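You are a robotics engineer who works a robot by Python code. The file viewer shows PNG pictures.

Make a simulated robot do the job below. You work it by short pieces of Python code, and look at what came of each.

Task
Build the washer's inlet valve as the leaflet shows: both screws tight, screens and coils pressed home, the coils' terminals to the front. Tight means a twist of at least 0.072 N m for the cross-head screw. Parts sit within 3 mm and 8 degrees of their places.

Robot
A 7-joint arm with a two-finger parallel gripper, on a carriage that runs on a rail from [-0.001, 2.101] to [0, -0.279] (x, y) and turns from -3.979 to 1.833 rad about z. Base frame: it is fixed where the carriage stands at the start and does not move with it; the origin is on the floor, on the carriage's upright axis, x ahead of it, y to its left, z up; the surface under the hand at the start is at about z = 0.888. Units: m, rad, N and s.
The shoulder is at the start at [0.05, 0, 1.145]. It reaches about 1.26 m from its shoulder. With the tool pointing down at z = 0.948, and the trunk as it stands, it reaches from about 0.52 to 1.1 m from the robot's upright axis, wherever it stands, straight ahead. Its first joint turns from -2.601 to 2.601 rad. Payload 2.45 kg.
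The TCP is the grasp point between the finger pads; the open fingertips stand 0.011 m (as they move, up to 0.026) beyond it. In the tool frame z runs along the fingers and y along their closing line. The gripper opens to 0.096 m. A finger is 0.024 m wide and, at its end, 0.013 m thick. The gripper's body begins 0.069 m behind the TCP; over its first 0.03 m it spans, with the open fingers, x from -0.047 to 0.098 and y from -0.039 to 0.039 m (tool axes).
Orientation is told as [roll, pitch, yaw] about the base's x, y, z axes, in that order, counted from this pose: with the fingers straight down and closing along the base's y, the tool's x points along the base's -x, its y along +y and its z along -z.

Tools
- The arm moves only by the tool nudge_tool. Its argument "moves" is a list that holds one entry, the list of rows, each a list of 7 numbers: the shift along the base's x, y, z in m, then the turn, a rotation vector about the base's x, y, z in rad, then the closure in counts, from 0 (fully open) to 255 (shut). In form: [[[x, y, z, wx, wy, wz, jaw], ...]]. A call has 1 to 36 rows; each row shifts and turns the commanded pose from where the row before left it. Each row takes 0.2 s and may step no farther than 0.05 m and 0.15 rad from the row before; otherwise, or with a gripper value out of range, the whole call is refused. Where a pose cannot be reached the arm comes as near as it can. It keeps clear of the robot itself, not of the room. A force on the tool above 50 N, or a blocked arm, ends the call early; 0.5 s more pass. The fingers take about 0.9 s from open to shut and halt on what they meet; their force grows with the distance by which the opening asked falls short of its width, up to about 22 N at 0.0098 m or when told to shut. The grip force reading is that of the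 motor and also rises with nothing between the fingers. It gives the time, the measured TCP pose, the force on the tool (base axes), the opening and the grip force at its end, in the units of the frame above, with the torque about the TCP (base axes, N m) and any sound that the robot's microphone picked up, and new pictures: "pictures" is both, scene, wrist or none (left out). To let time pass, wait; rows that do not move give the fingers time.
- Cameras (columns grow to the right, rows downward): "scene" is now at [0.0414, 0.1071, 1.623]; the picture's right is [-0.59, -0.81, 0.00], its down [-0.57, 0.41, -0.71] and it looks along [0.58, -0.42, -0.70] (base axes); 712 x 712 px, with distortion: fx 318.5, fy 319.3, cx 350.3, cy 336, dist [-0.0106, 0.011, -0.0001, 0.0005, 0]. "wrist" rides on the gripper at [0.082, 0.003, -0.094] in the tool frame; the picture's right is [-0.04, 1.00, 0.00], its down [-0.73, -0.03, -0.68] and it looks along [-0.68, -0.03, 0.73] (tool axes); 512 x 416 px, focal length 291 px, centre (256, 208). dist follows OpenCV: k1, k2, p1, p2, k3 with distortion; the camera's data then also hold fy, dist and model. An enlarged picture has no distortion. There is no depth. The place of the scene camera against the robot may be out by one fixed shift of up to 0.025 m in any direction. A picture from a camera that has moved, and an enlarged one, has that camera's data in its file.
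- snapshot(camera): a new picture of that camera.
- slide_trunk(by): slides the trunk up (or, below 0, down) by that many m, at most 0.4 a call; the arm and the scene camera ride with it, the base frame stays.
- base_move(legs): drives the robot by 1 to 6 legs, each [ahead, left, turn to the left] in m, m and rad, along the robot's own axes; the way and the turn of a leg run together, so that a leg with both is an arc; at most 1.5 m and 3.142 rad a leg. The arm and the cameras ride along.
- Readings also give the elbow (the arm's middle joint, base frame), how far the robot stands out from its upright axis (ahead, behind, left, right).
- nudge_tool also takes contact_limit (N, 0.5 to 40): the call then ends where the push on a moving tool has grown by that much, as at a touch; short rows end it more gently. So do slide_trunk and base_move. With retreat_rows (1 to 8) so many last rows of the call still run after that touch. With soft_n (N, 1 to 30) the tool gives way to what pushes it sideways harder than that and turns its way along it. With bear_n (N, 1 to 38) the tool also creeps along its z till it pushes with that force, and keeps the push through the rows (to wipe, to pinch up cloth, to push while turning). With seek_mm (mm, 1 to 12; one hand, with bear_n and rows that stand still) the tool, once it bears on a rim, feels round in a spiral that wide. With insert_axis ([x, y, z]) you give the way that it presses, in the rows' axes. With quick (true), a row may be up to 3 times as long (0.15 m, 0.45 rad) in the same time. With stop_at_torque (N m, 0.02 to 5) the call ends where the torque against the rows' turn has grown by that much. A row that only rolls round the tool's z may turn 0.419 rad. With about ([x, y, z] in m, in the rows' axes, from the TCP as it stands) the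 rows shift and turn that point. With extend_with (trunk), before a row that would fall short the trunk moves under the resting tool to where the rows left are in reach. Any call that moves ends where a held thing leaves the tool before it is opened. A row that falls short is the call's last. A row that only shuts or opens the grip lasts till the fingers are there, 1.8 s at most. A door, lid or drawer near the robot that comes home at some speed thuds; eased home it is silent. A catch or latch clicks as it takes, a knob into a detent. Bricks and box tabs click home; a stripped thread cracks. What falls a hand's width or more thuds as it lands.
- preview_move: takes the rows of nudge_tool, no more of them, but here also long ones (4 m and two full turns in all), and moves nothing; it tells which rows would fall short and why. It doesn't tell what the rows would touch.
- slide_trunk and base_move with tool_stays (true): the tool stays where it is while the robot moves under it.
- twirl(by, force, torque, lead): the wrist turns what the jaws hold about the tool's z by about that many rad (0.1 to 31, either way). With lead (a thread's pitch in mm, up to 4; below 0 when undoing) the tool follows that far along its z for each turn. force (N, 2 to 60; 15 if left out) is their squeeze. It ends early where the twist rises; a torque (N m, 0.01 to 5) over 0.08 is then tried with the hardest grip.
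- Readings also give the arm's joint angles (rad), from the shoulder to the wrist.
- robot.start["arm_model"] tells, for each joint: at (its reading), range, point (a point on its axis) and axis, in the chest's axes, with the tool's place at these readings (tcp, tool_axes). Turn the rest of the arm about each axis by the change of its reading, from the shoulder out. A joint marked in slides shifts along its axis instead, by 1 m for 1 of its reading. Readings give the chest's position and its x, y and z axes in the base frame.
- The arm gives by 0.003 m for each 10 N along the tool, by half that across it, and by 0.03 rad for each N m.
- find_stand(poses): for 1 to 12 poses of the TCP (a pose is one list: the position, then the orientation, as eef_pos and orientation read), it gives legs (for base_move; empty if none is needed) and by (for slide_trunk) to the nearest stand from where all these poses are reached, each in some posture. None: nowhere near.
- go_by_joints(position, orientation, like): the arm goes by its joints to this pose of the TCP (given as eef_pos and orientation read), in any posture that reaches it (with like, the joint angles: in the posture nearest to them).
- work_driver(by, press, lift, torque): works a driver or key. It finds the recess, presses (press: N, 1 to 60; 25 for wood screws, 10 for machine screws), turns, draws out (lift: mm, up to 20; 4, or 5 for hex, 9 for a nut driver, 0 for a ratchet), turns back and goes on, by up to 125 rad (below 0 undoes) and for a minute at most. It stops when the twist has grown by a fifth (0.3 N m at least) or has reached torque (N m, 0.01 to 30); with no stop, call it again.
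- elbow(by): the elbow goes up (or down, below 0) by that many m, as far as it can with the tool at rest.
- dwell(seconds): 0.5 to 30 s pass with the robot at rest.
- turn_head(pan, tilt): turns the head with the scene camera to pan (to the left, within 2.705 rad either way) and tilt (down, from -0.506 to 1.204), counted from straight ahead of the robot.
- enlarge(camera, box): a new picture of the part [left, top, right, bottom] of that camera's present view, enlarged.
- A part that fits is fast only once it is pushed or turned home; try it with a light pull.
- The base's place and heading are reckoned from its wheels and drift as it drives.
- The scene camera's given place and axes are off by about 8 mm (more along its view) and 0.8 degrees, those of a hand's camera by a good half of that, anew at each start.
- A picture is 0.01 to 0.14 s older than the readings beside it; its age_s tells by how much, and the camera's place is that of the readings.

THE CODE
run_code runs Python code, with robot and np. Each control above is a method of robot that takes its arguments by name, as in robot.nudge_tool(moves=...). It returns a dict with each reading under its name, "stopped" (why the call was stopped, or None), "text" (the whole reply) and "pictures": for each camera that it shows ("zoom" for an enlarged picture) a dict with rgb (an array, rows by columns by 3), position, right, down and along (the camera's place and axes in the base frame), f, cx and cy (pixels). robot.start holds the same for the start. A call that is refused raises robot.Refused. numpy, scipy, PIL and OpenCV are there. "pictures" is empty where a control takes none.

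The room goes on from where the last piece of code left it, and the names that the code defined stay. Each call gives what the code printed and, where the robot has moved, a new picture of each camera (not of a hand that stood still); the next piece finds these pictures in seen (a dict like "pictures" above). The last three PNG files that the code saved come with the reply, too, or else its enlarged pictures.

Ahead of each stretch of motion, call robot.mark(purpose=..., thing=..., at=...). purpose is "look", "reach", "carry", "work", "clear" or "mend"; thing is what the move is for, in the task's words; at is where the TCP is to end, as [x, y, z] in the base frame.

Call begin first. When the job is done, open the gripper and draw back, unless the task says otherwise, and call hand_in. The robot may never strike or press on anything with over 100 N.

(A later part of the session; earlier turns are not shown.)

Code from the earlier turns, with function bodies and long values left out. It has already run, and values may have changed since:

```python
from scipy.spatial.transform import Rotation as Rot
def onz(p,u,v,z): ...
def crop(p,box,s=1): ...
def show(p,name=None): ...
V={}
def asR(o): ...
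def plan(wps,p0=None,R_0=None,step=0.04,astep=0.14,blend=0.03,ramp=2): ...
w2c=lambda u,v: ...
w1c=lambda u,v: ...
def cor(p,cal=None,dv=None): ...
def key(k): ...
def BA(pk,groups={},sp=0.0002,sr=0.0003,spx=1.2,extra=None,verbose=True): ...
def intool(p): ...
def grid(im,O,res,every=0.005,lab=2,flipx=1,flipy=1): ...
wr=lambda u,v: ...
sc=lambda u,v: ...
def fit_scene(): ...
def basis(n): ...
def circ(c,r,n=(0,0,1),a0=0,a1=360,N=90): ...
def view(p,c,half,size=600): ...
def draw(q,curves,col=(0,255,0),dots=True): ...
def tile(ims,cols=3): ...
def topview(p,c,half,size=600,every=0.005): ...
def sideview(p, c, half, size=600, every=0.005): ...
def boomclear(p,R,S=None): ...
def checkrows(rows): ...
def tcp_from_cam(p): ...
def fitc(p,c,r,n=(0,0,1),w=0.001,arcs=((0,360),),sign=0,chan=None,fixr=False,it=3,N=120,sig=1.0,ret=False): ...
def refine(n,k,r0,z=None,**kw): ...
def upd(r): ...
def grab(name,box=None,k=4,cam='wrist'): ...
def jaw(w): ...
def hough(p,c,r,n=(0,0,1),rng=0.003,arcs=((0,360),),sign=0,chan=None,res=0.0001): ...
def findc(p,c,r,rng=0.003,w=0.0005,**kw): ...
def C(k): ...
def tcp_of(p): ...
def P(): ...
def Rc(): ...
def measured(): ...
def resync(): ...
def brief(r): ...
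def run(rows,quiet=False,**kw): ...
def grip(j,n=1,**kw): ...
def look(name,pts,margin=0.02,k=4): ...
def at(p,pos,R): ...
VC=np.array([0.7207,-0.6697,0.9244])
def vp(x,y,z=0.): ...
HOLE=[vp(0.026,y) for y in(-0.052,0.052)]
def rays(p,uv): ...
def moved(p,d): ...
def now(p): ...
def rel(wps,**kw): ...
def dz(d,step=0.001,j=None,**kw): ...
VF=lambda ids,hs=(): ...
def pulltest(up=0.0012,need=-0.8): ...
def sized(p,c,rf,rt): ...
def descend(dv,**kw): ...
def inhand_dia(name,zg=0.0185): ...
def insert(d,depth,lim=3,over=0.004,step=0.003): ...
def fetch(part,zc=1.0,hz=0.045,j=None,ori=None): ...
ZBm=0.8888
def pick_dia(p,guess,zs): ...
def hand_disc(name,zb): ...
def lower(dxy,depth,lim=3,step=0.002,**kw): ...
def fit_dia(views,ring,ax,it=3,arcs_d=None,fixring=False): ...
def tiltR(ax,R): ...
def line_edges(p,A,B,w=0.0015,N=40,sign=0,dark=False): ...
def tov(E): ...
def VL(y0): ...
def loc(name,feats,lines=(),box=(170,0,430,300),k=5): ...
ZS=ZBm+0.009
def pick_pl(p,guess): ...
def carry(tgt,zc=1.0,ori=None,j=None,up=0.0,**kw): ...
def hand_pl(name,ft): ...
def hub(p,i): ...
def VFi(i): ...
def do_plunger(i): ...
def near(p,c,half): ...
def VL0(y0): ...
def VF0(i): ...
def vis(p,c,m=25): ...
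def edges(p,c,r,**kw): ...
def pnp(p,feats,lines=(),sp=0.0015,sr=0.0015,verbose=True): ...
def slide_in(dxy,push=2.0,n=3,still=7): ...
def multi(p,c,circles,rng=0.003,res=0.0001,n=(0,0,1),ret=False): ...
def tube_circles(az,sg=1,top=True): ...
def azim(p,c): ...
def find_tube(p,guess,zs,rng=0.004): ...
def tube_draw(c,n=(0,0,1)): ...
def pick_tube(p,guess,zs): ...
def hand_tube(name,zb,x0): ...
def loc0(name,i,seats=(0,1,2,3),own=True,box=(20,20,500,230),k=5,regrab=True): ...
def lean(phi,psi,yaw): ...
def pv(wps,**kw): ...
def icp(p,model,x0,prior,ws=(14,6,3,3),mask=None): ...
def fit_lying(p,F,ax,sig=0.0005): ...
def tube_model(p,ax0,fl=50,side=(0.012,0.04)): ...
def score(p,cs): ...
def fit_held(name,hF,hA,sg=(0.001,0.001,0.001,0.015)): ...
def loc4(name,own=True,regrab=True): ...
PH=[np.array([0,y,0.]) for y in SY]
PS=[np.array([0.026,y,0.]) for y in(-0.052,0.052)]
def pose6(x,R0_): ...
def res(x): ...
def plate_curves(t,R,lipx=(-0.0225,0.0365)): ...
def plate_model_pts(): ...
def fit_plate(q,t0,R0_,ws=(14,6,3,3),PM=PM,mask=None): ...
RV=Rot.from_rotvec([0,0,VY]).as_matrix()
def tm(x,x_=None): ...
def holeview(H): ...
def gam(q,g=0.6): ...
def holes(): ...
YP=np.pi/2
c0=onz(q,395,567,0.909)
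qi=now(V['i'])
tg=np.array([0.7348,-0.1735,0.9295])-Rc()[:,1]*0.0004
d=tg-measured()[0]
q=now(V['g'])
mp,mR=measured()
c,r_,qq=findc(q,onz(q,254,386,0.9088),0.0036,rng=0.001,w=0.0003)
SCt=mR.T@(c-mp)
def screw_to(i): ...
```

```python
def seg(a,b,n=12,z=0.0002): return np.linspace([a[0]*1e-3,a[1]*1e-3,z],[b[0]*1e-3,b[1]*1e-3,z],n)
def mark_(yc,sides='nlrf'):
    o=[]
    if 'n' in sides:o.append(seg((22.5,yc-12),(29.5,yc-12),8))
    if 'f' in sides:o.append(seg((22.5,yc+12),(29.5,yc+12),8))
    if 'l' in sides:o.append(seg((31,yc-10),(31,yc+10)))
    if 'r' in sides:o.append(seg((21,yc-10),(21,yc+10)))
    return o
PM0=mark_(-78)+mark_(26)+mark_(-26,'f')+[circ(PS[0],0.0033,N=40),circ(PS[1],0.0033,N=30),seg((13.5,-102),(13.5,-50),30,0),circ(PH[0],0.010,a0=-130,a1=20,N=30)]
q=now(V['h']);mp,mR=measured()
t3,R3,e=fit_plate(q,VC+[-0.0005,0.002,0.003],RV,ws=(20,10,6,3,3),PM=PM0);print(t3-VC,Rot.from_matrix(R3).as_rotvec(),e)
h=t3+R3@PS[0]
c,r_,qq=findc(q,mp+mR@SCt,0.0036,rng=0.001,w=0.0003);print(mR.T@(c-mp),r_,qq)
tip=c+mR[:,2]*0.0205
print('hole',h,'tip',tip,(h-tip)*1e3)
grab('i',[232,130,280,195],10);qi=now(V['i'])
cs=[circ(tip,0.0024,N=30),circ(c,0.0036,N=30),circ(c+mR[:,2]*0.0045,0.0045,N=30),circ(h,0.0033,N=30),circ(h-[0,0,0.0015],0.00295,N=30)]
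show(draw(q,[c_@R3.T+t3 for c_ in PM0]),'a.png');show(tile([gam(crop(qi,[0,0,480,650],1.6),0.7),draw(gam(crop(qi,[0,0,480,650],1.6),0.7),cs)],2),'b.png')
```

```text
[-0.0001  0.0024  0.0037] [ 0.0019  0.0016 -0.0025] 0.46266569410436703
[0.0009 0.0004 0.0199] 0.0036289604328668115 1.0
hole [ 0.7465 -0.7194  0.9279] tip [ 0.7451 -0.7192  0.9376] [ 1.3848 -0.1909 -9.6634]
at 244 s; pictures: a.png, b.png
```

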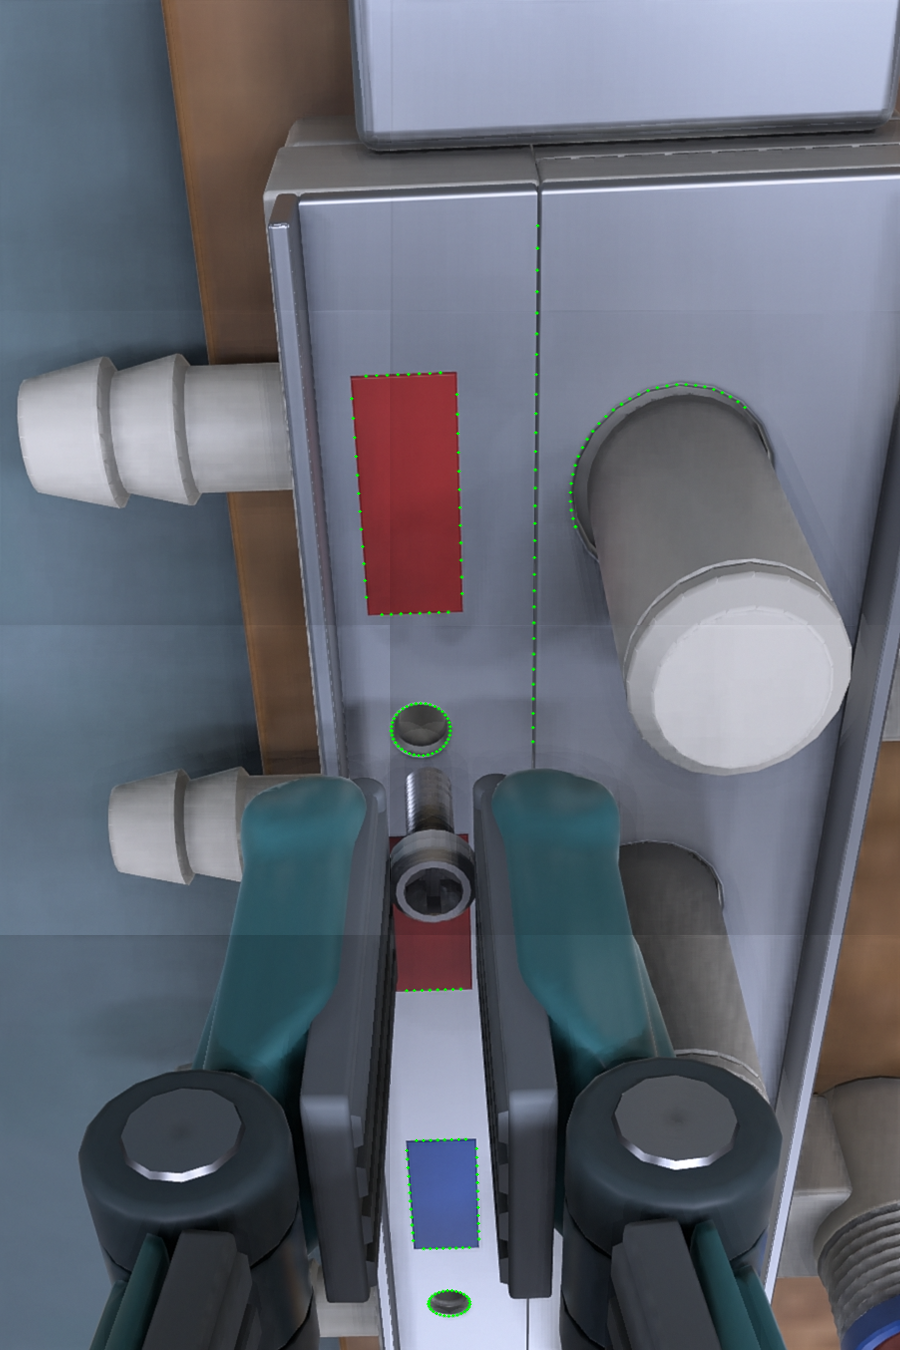

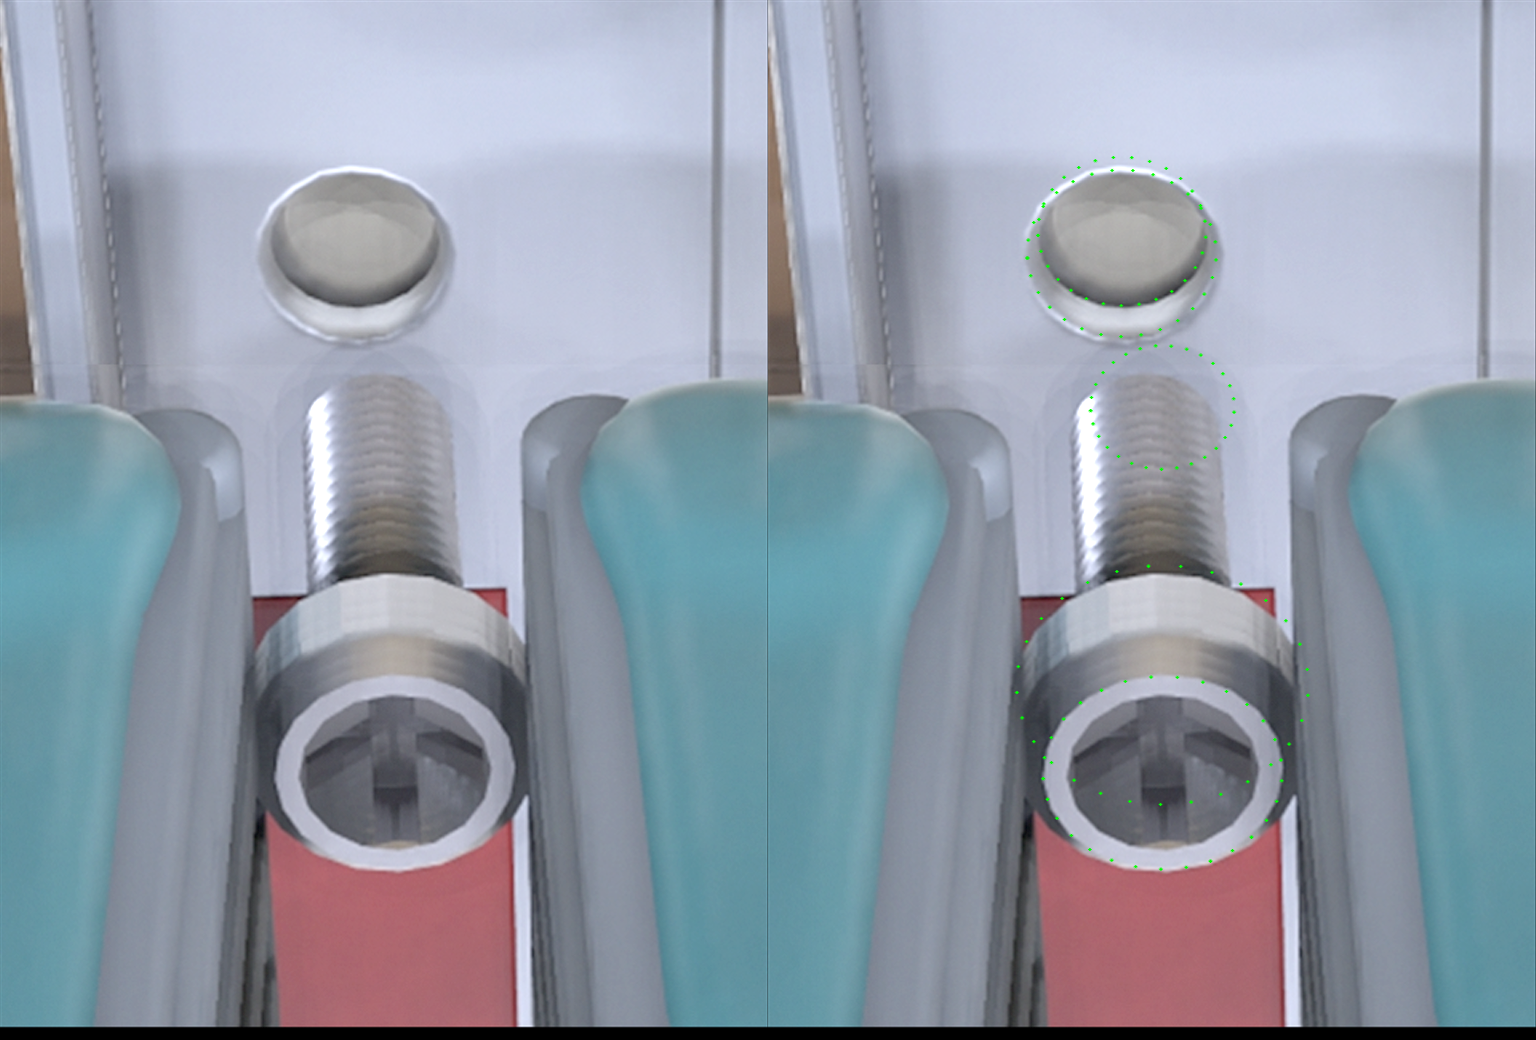

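```python
r=descend([0.00085,-0.0003,-0.0085])
def screw_look(PMx,i):
    grab('h',[170,0,350,270],5);q=now(V['h']);mp,mR=measured()
    t3,R3,e=fit_plate(q,VC+[-0.0003,0.0023,0.0035],RV,ws=(20,10,6,3,3),PM=PMx);print(t3-VC,Rot.from_matrix(R3).as_rotvec(),e)
    h=t3+R3@PS[i]
    c,r_,qq=findc(q,mp+mR@SCt,0.0036,rng=0.001,w=0.0003);print(mR.T@(c-mp),r_,qq)
    tip=c+mR[:,2]*0.0193
    print('hole',h,'tip',tip,(h-tip)*1e3)
    grab('i',[232,130,280,195],10);qi=now(V['i'])
    cs=[circ(tip,0.0024,N=30),circ(c,0.0036,N=30),circ(h,0.0033,N=30)]
    g_=gam(crop(qi,[0,0,480,650],1.6),0.7)
    show(draw(q,[c_@R3.T+t3 for c_ in PMx]),'a.png');show(tile([g_,draw(g_,cs)],2),'b.png')
    return h,tip
PM0b=mark_(-78)+mark_(26)+mark_(-26,'f')+[circ(PS[0],0.0033,a0=180,a1=360,N=20),circ(PS[1],0.0033,N=30),seg((13.5,-102),(13.5,-60),30,0),circ(PH[0],0.010,a0=-130,a1=20,N=30)]
h,tip=screw_look(PM0b,0)
```

```text
t 244.4 cmd [ 0.7473 -0.7192  0.9693] meas-cmd mm [-1.1  0.1 -0.4] mrad [5.3 2.6 1.4] F [-0.2, 0.0, -0.7] T [-0.01, 0.01, 0.0] open 0.0089 grip 22.0 stopped None
[-0.0004  0.0028  0.004 ] [ 0.0052  0.065  -0.0027] 0.4409410720081387
[0.0009 0.0004 0.0199] 0.0036389792835339434 0.925
hole [ 0.7461 -0.719   0.9264] tip [ 0.7457 -0.7197  0.9297] [ 0.4726  0.7617 -3.2795]
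at 244 s; pictures: scene, wrist, a.png, b.png
```

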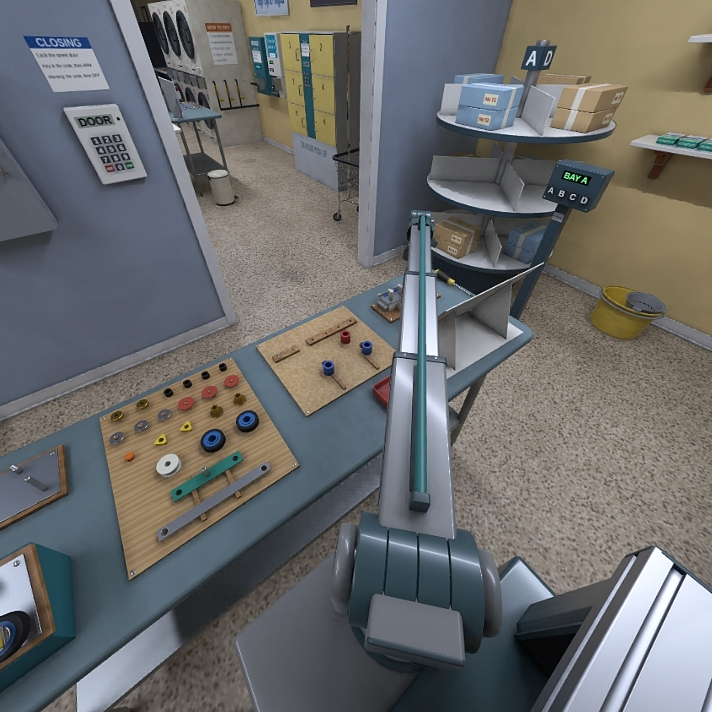

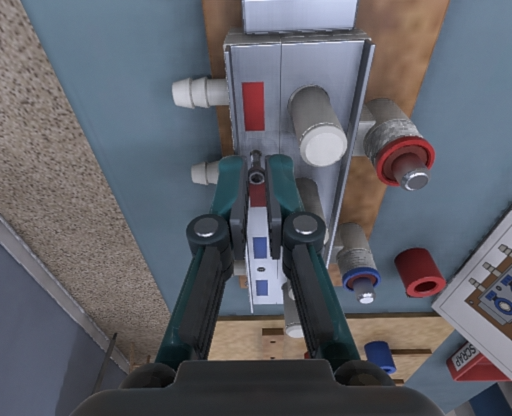

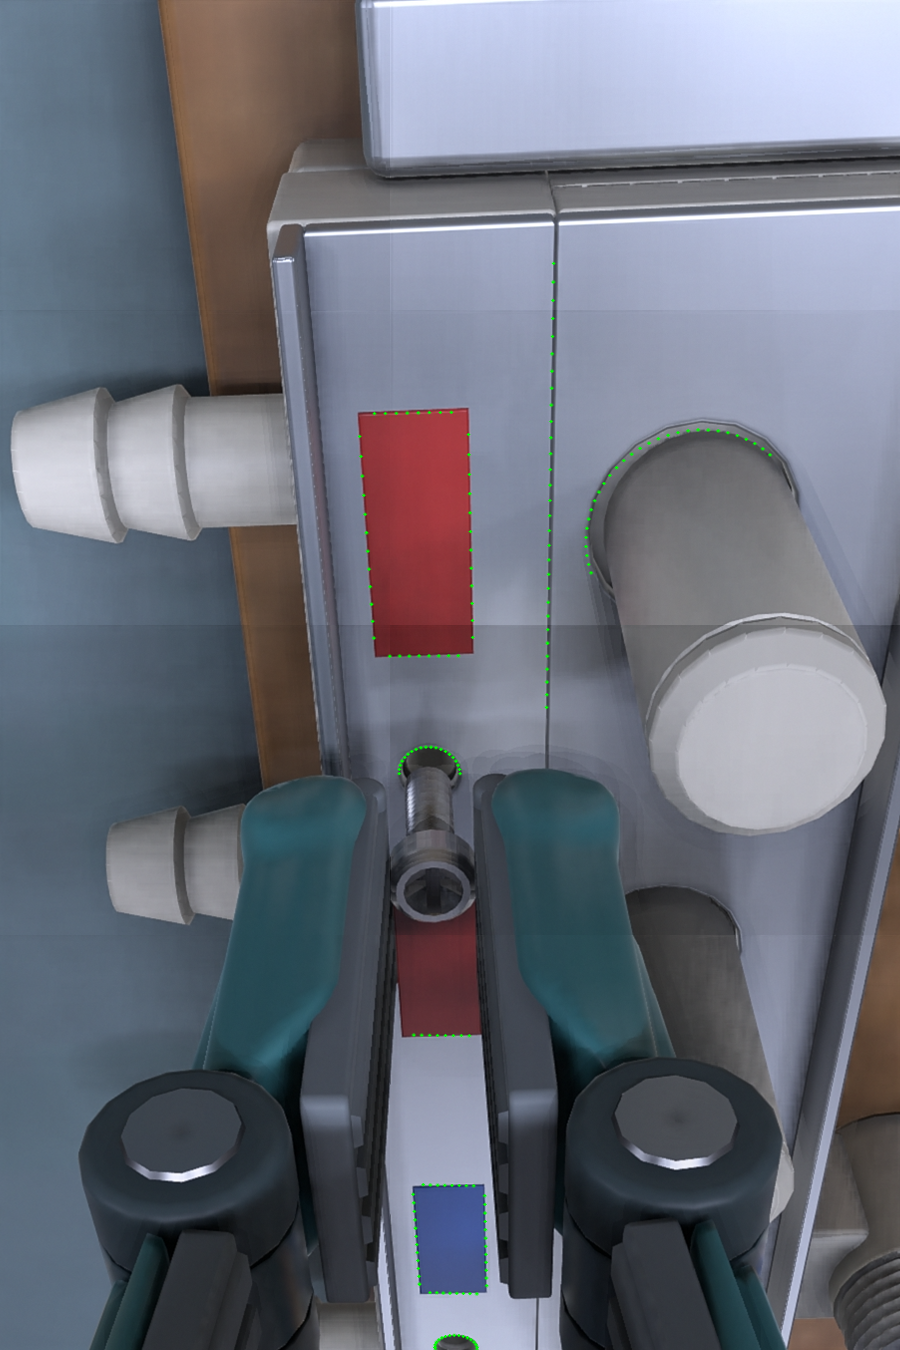

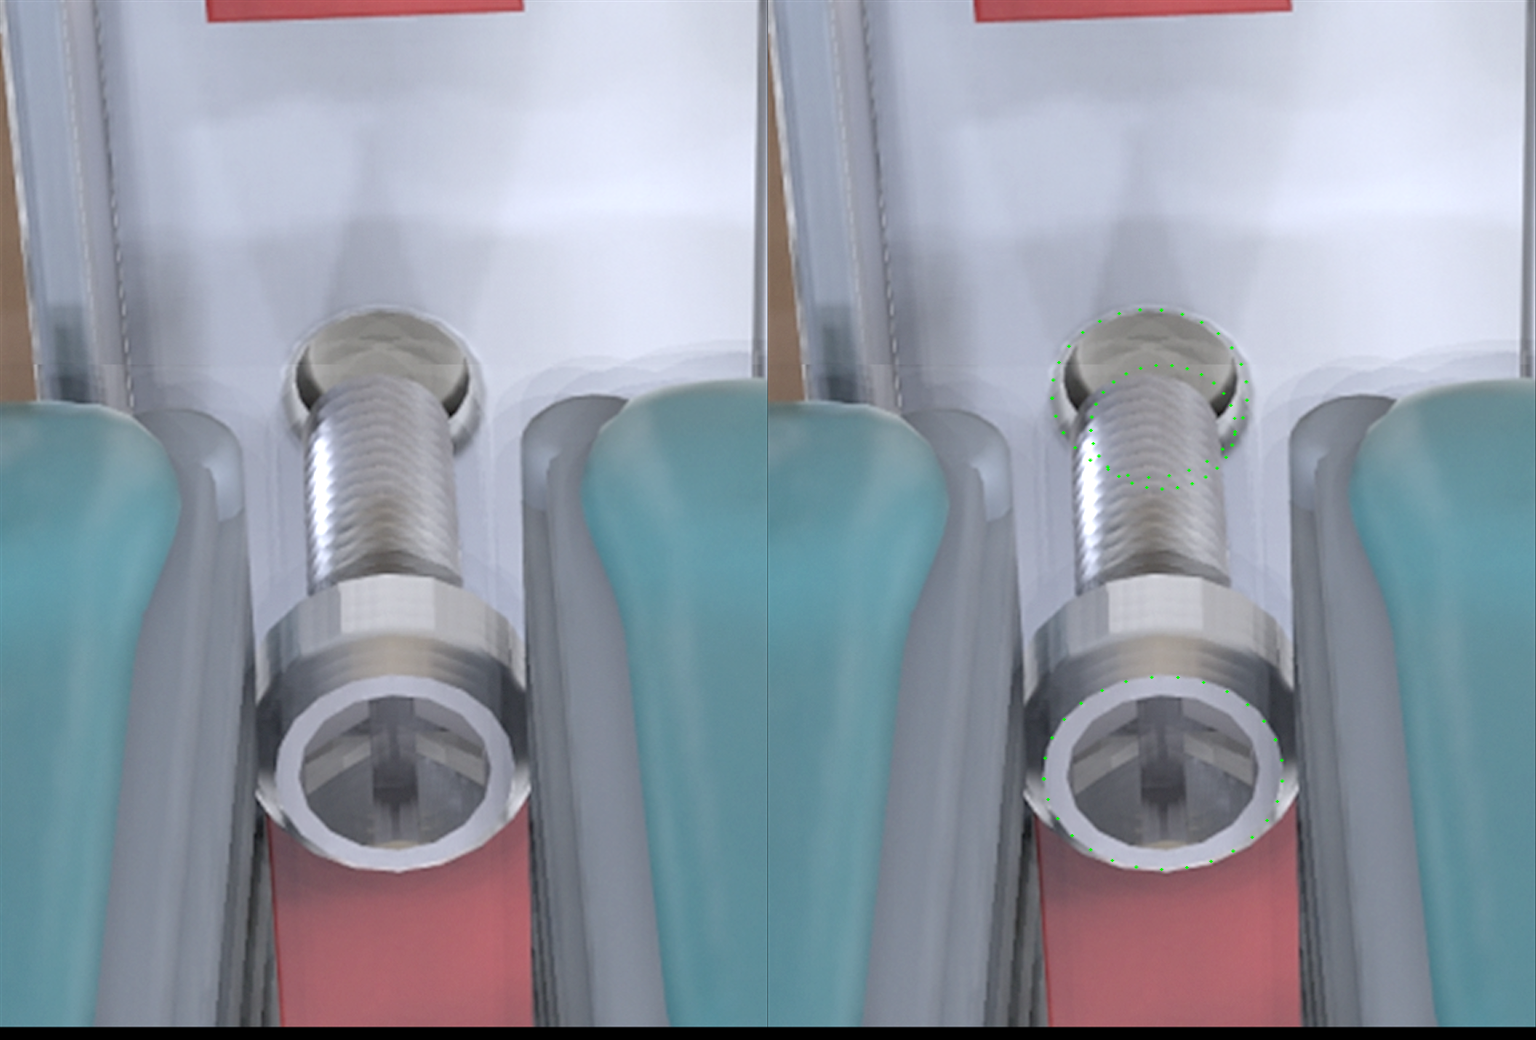

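```python
def fit_plate(q,t0,R0_,ws=(14,6,3,3),PM=PM,mask=None,sr=0.002):
    H_,W_=q['rgb'].shape[:2]
    mk=lambda U:((U[:,0]>8)&(U[:,0]<W_-8)&(U[:,1]>8)&(U[:,1]<H_-8))*(1 if mask is None else mask(U))
    def model(x,x_=None):
        t,R=pose6(x,R0_);return [c@R.T+t for c in PM]
    x,e=icp(q,model,np.r_[t0,0,0,0],lambda y:np.r_[(y[:3]-t0)/0.01,y[3:]/np.array([sr*2,sr,0.01])/4]*np.r_[1,1,1,4,4,4],ws=ws,mask=mk)
    return (*pose6(x,R0_),e)
z0=measured()[0][2]
r=lower((0,0),0.0058,lim=2.5,step=0.001)
print('sank',z0-measured()[0][2])
h,tip=screw_look(PM0b,0)
```

```text
t 245.9 cmd [ 0.7473 -0.7192  0.9635] meas-cmd mm [-0.1  0.3 -0.4] mrad [5.9 3.1 1.3] F [-0.2, 0.9, 0.0] T [0.02, -0.01, -0.01] open 0.0089 grip 21.9 stopped None
sank 0.00579811057625057
[0.0005 0.0027 0.0027] [ 0.0023  0.0001 -0.003 ] 0.46172922942375993
[0.0009 0.0004 0.0199] 0.0036046814568931906 0.875
hole [ 0.747  -0.7191  0.9269] tip [ 0.7467 -0.7195  0.9239] [0.298  0.4334 3.0297]
at 246 s; pictures: scene, wrist, a.png, b.png
```

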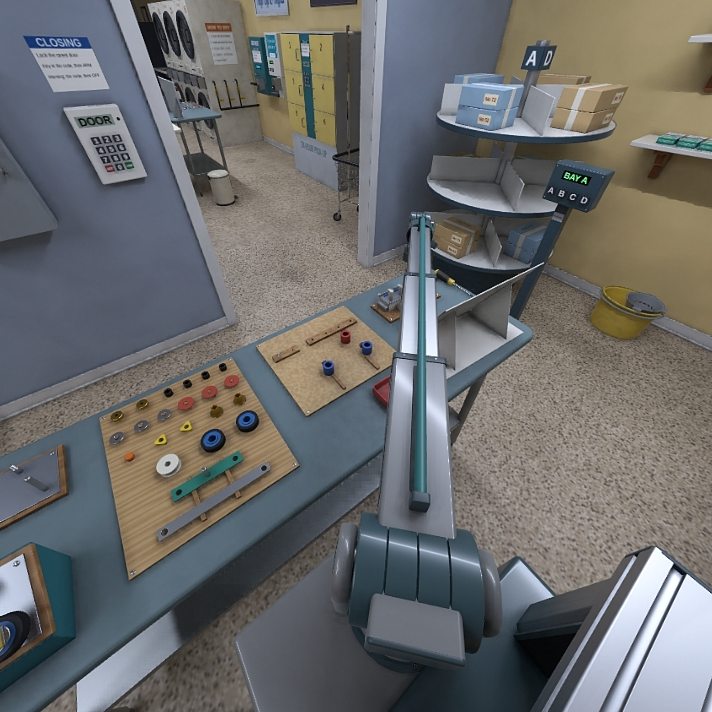

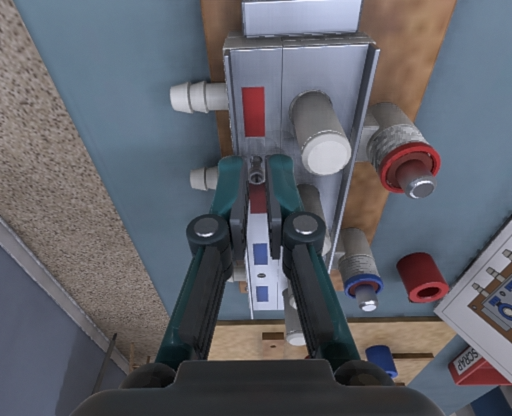

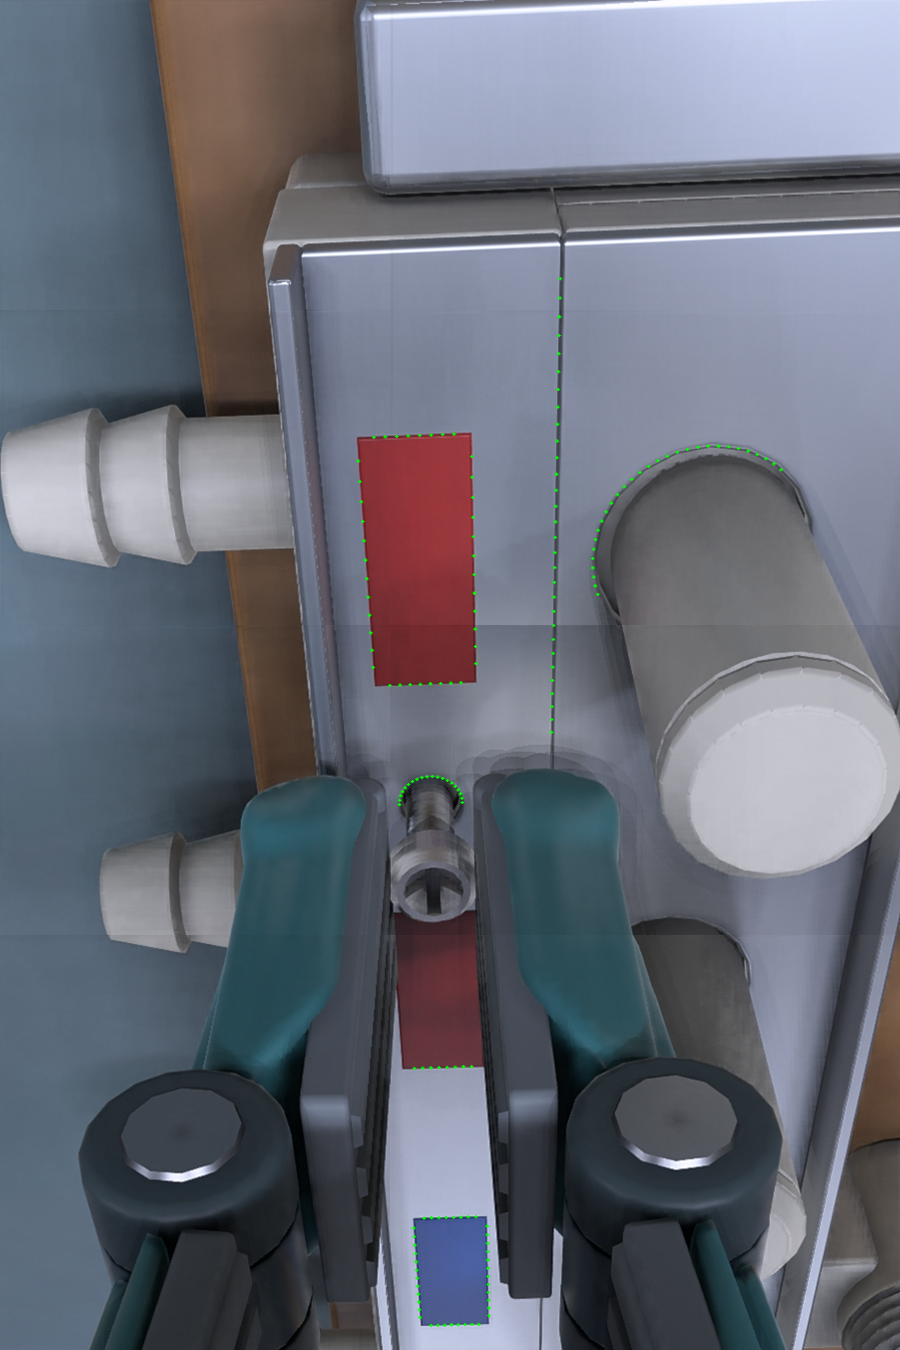

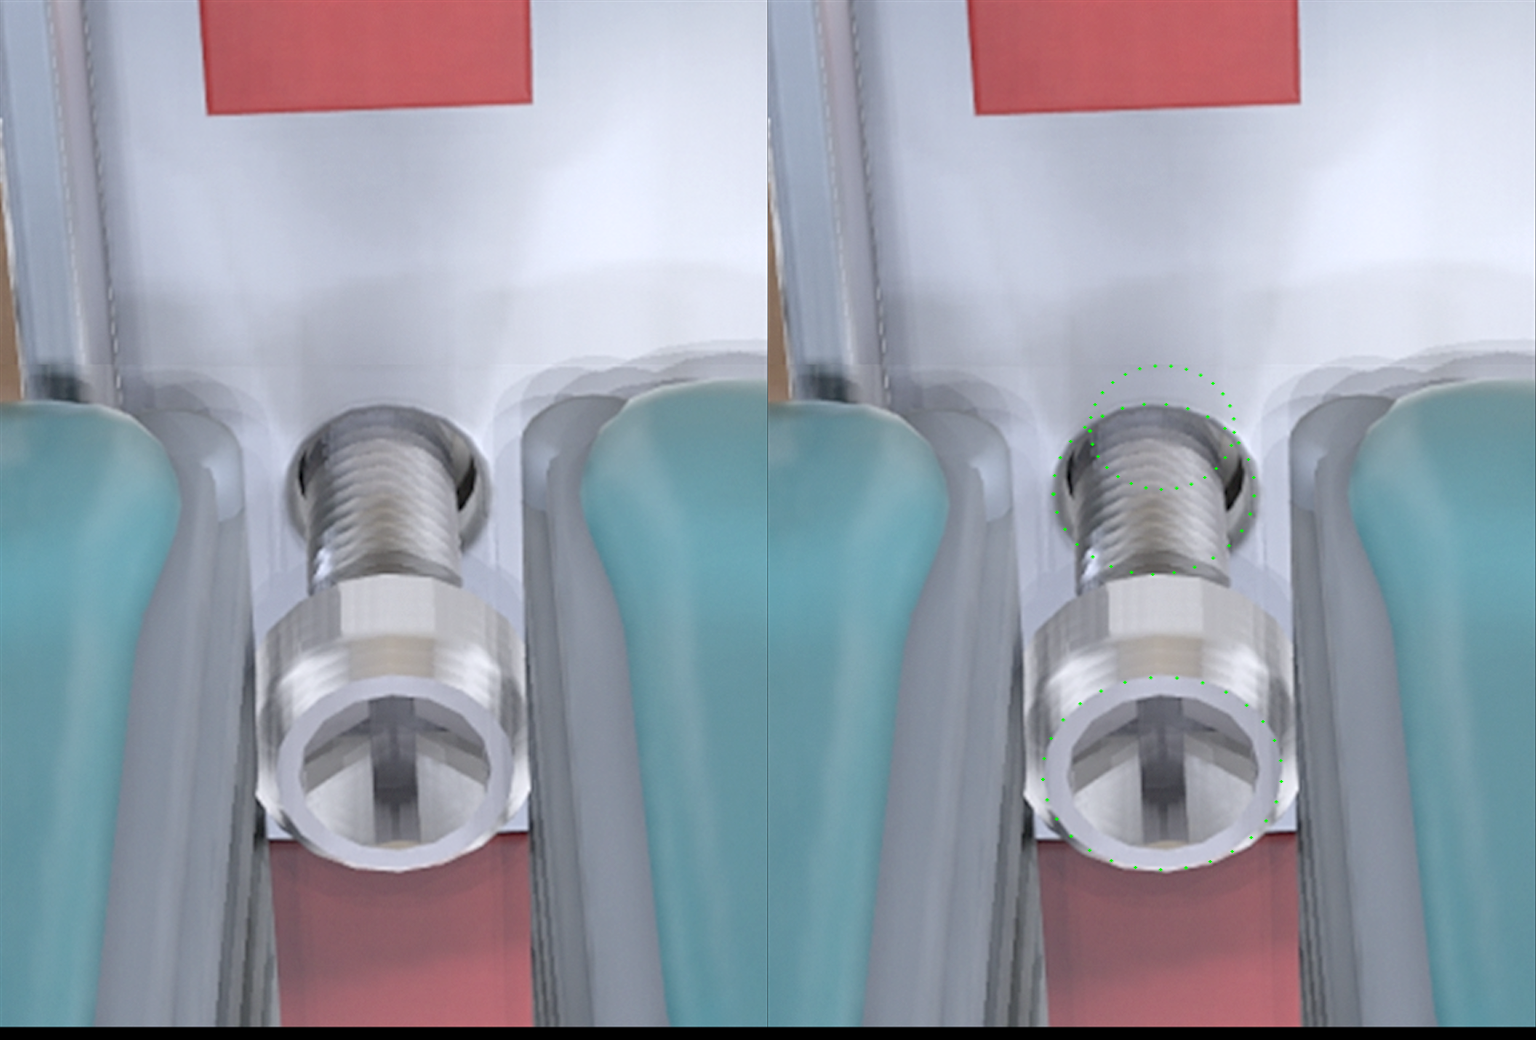

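```python
z0=measured()[0][2]
r=lower((0,0),0.004,lim=2.5,step=0.001)
print('sank',z0-measured()[0][2])
h,tip=screw_look(PM0b,0)
```

```text
t 247.5 cmd [ 0.7465 -0.7202  0.9603] meas-cmd mm [0. 0. 0.] mrad [0. 0. 0.] F [1.1, -1.2, 0.6] T [-0.05, 0.01, -0.01] open 0.0089 grip 21.9 stopped stopped in row 4: the force on the tool changed by as much as was asked; the commanded pose now lies on the row's line, as far along as the tool got
   stopped in row 4: the force on the tool changed by as much as was asked; the commanded pose now lies on the row's line, as far along as the tool got
sank 0.0028196703579826954
[-0.0001  0.0013  0.0024] [ 0.0013  0.0002 -0.0031] 0.467660510921064
[ 0.0004 -0.0002  0.0199] 0.003612556397113555 0.6833333333333333
hole [ 0.7464 -0.7205  0.9267] tip [ 0.7466 -0.7204  0.9211] [-0.1641 -0.0884  5.6417]
at 248 s; pictures: scene, wrist, a.png, b.png
```

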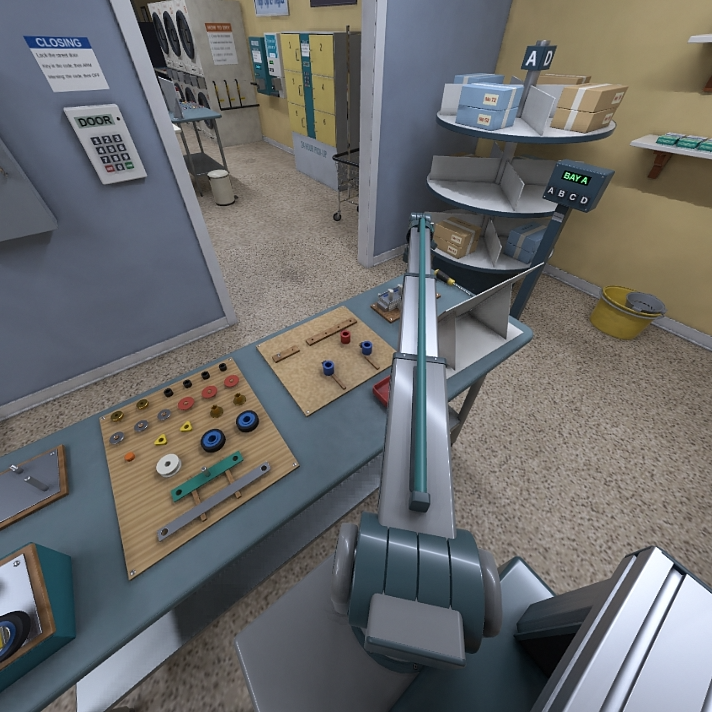

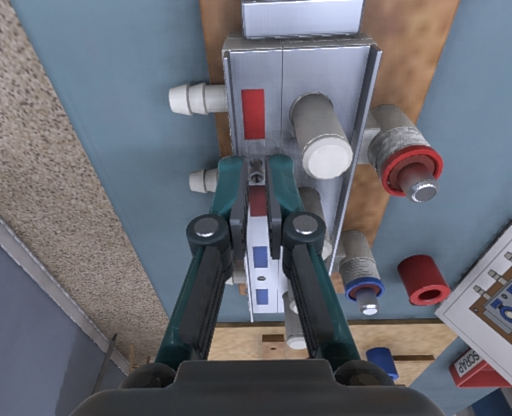

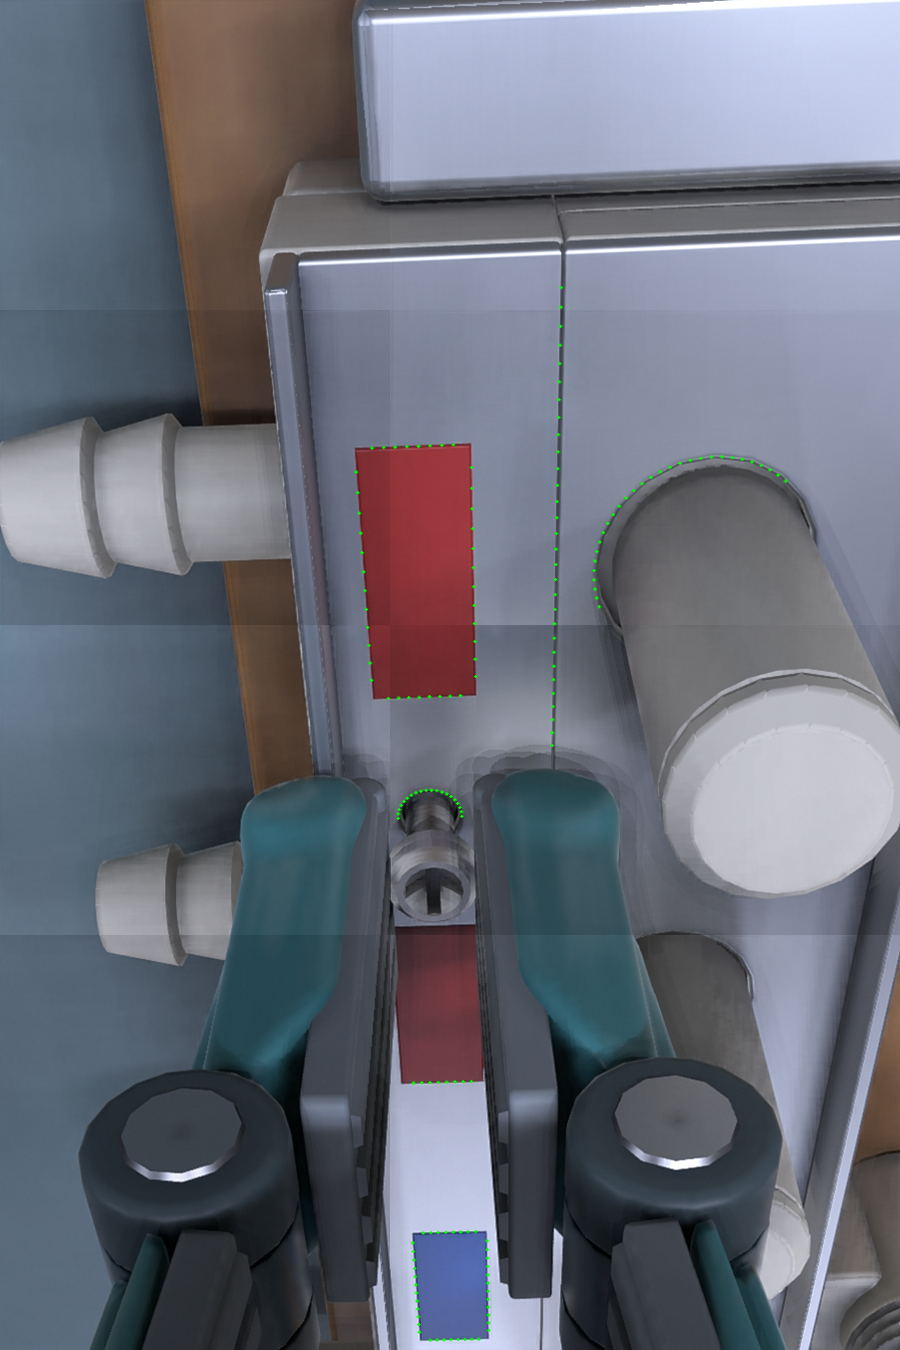

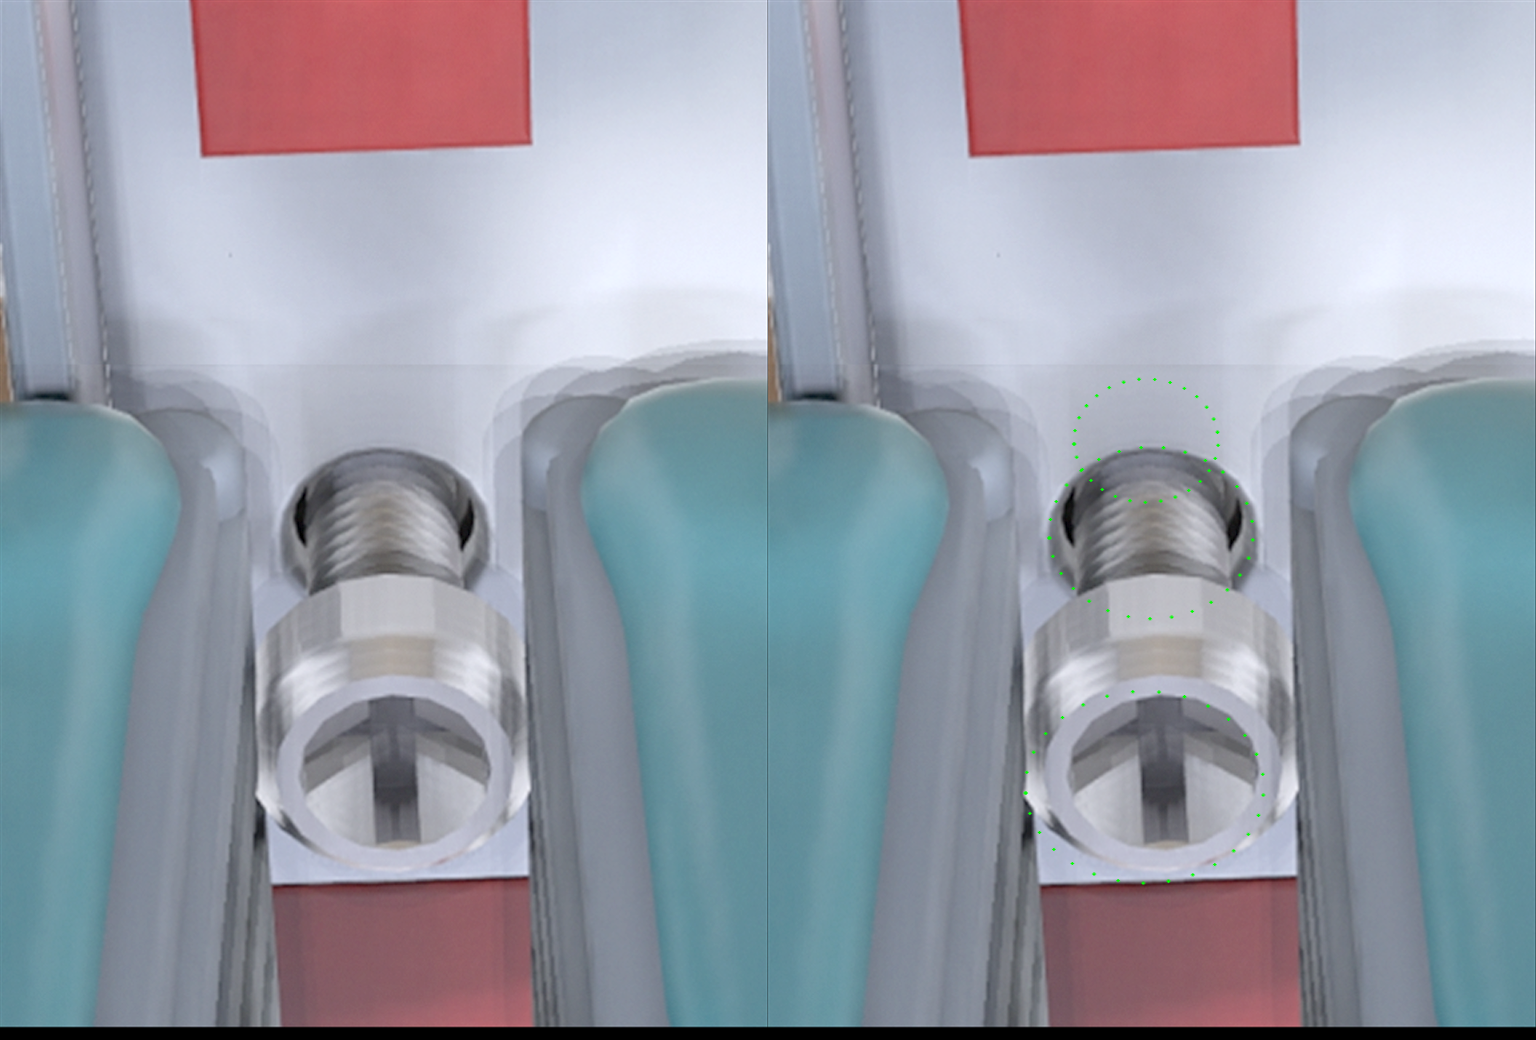

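```python
robot.mark(purpose='clear',thing='screw',at=[0.7465,-0.7202,1.0])
r=run([[0,0,0.0006,0,0,0,jaw(0.017)],[0,0,0.003,0,0,0,jaw(0.017)],[0,0,0.006,0,0,0,jaw(0.017)]])
def screw_stand(PMx,i):
    grab('h',[170,0,350,270],5);q=now(V['h']);mp,mR=measured()
    t3,R3,e=fit_plate(q,VC+[-0.0003,0.0023,0.003],RV,ws=(20,10,6,3,3),PM=PMx);print(t3-VC,Rot.from_matrix(R3).as_rotvec(),e)
    h=t3+R3@PS[i]
    grab('i',[232,120,280,195],10);qi=now(V['i'])
    g_=gam(crop(qi,[0,0,480,650],1.6),0.7)
    cs=[circ(h,0.0033,N=30),circ(h+[0,0,0.0137],0.0036,N=30)]
    show(tile([g_,draw(g_,cs)],2),'b.png');return h,qi
h,qi=screw_stand(PM0b,0)
```

```text
t 249.0 cmd [ 0.7465 -0.7202  0.9699] meas-cmd mm [ 0.2  1.8 -0.7] mrad [-0.1  0.6  0.6] F [0.4, 0.6, -0.1] T [0.0, 0.01, -0.02] open 0.017 grip 0.1 stopped None
[0.0001 0.003  0.0024] [ 0.0007  0.     -0.0012] 0.4326634903726723
at 249 s; pictures: scene, wrist, b.png
```

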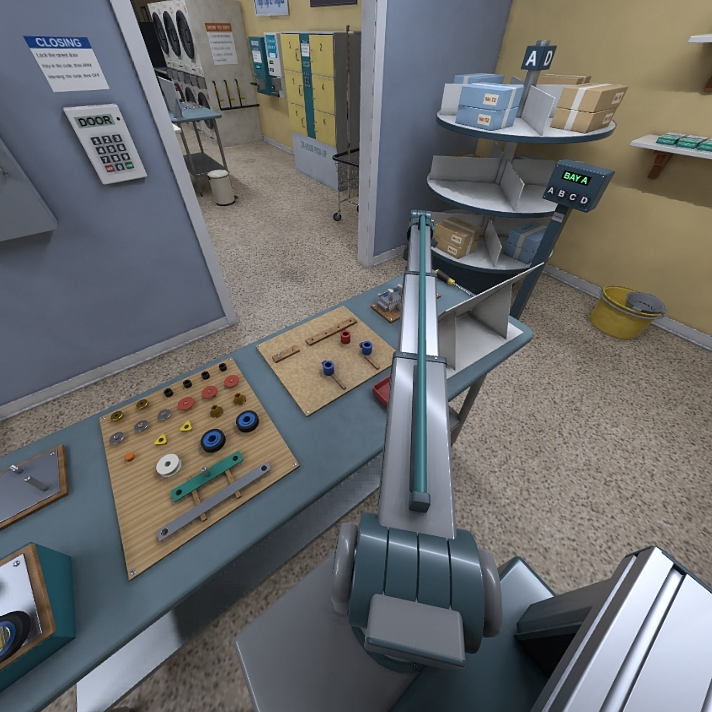

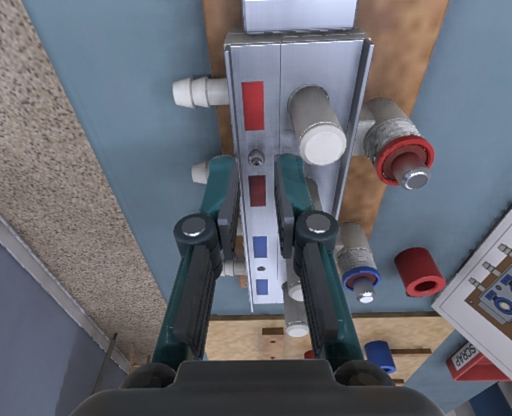

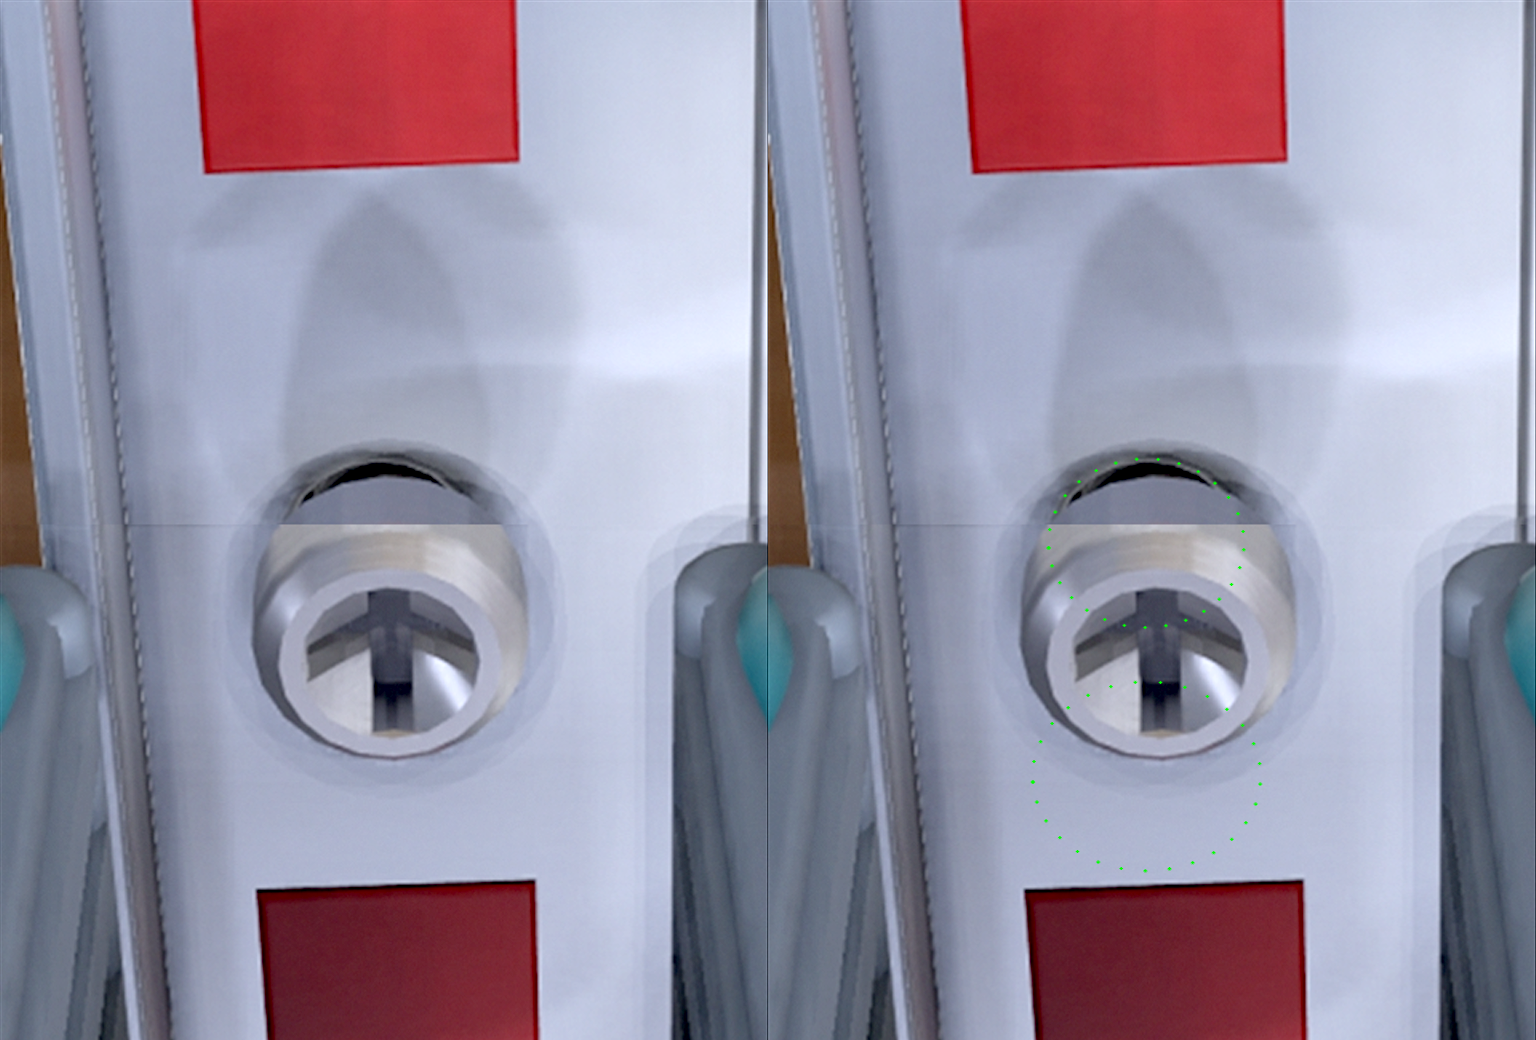

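```python
c,r_,qq=findc(qi,h+[0,0,0.007],0.0036,rng=0.001,w=0.0003);print((c-h)*1e3,r_,qq)
robot.mark(purpose='reach',thing='screw',at=[0.7355,-0.124,0.9305])
p0=P()
rows=plan([((p0[0]+0.002,p0[1],1.015),None,None),((0.7358,-0.124,0.995),YP,jaw(0.022)),((0.7358,-0.124,0.950),YP,jaw(0.022))],blend=0.025)
print(checkrows(rows));assert checkrows(rows)[0]>0
r=run(rows)
grab('f',[220,100,295,200],8);q=now(V['f'])
c,r_,qq=findc(q,np.array([0.7351,-0.1239,0.9088]),0.0036,rng=0.003,w=0.0003);print(c,r_,qq)
show(draw(q,[circ(c,r_,N=30)]),'a.png')
```

```text
[-0.3749  0.1675  7.    ] 0.0036178210417143015 0.9333333333333333
(np.float64(0.037787595605025405), np.float64(1.00349116948383))
t 253.6 cmd [ 0.7358 -0.124   0.95  ] meas-cmd mm [ 0.7  0.6 -0.5] mrad [0.1 2.5 1.9] F [0.0, 0.3, -0.5] T [0.01, -0.01, -0.02] open 0.0212 grip 0.0 stopped None
[ 0.7343 -0.1224  0.9088] 0.003614477851322402 0.9666666666666667
at 254 s; pictures: scene, wrist, a.png
```

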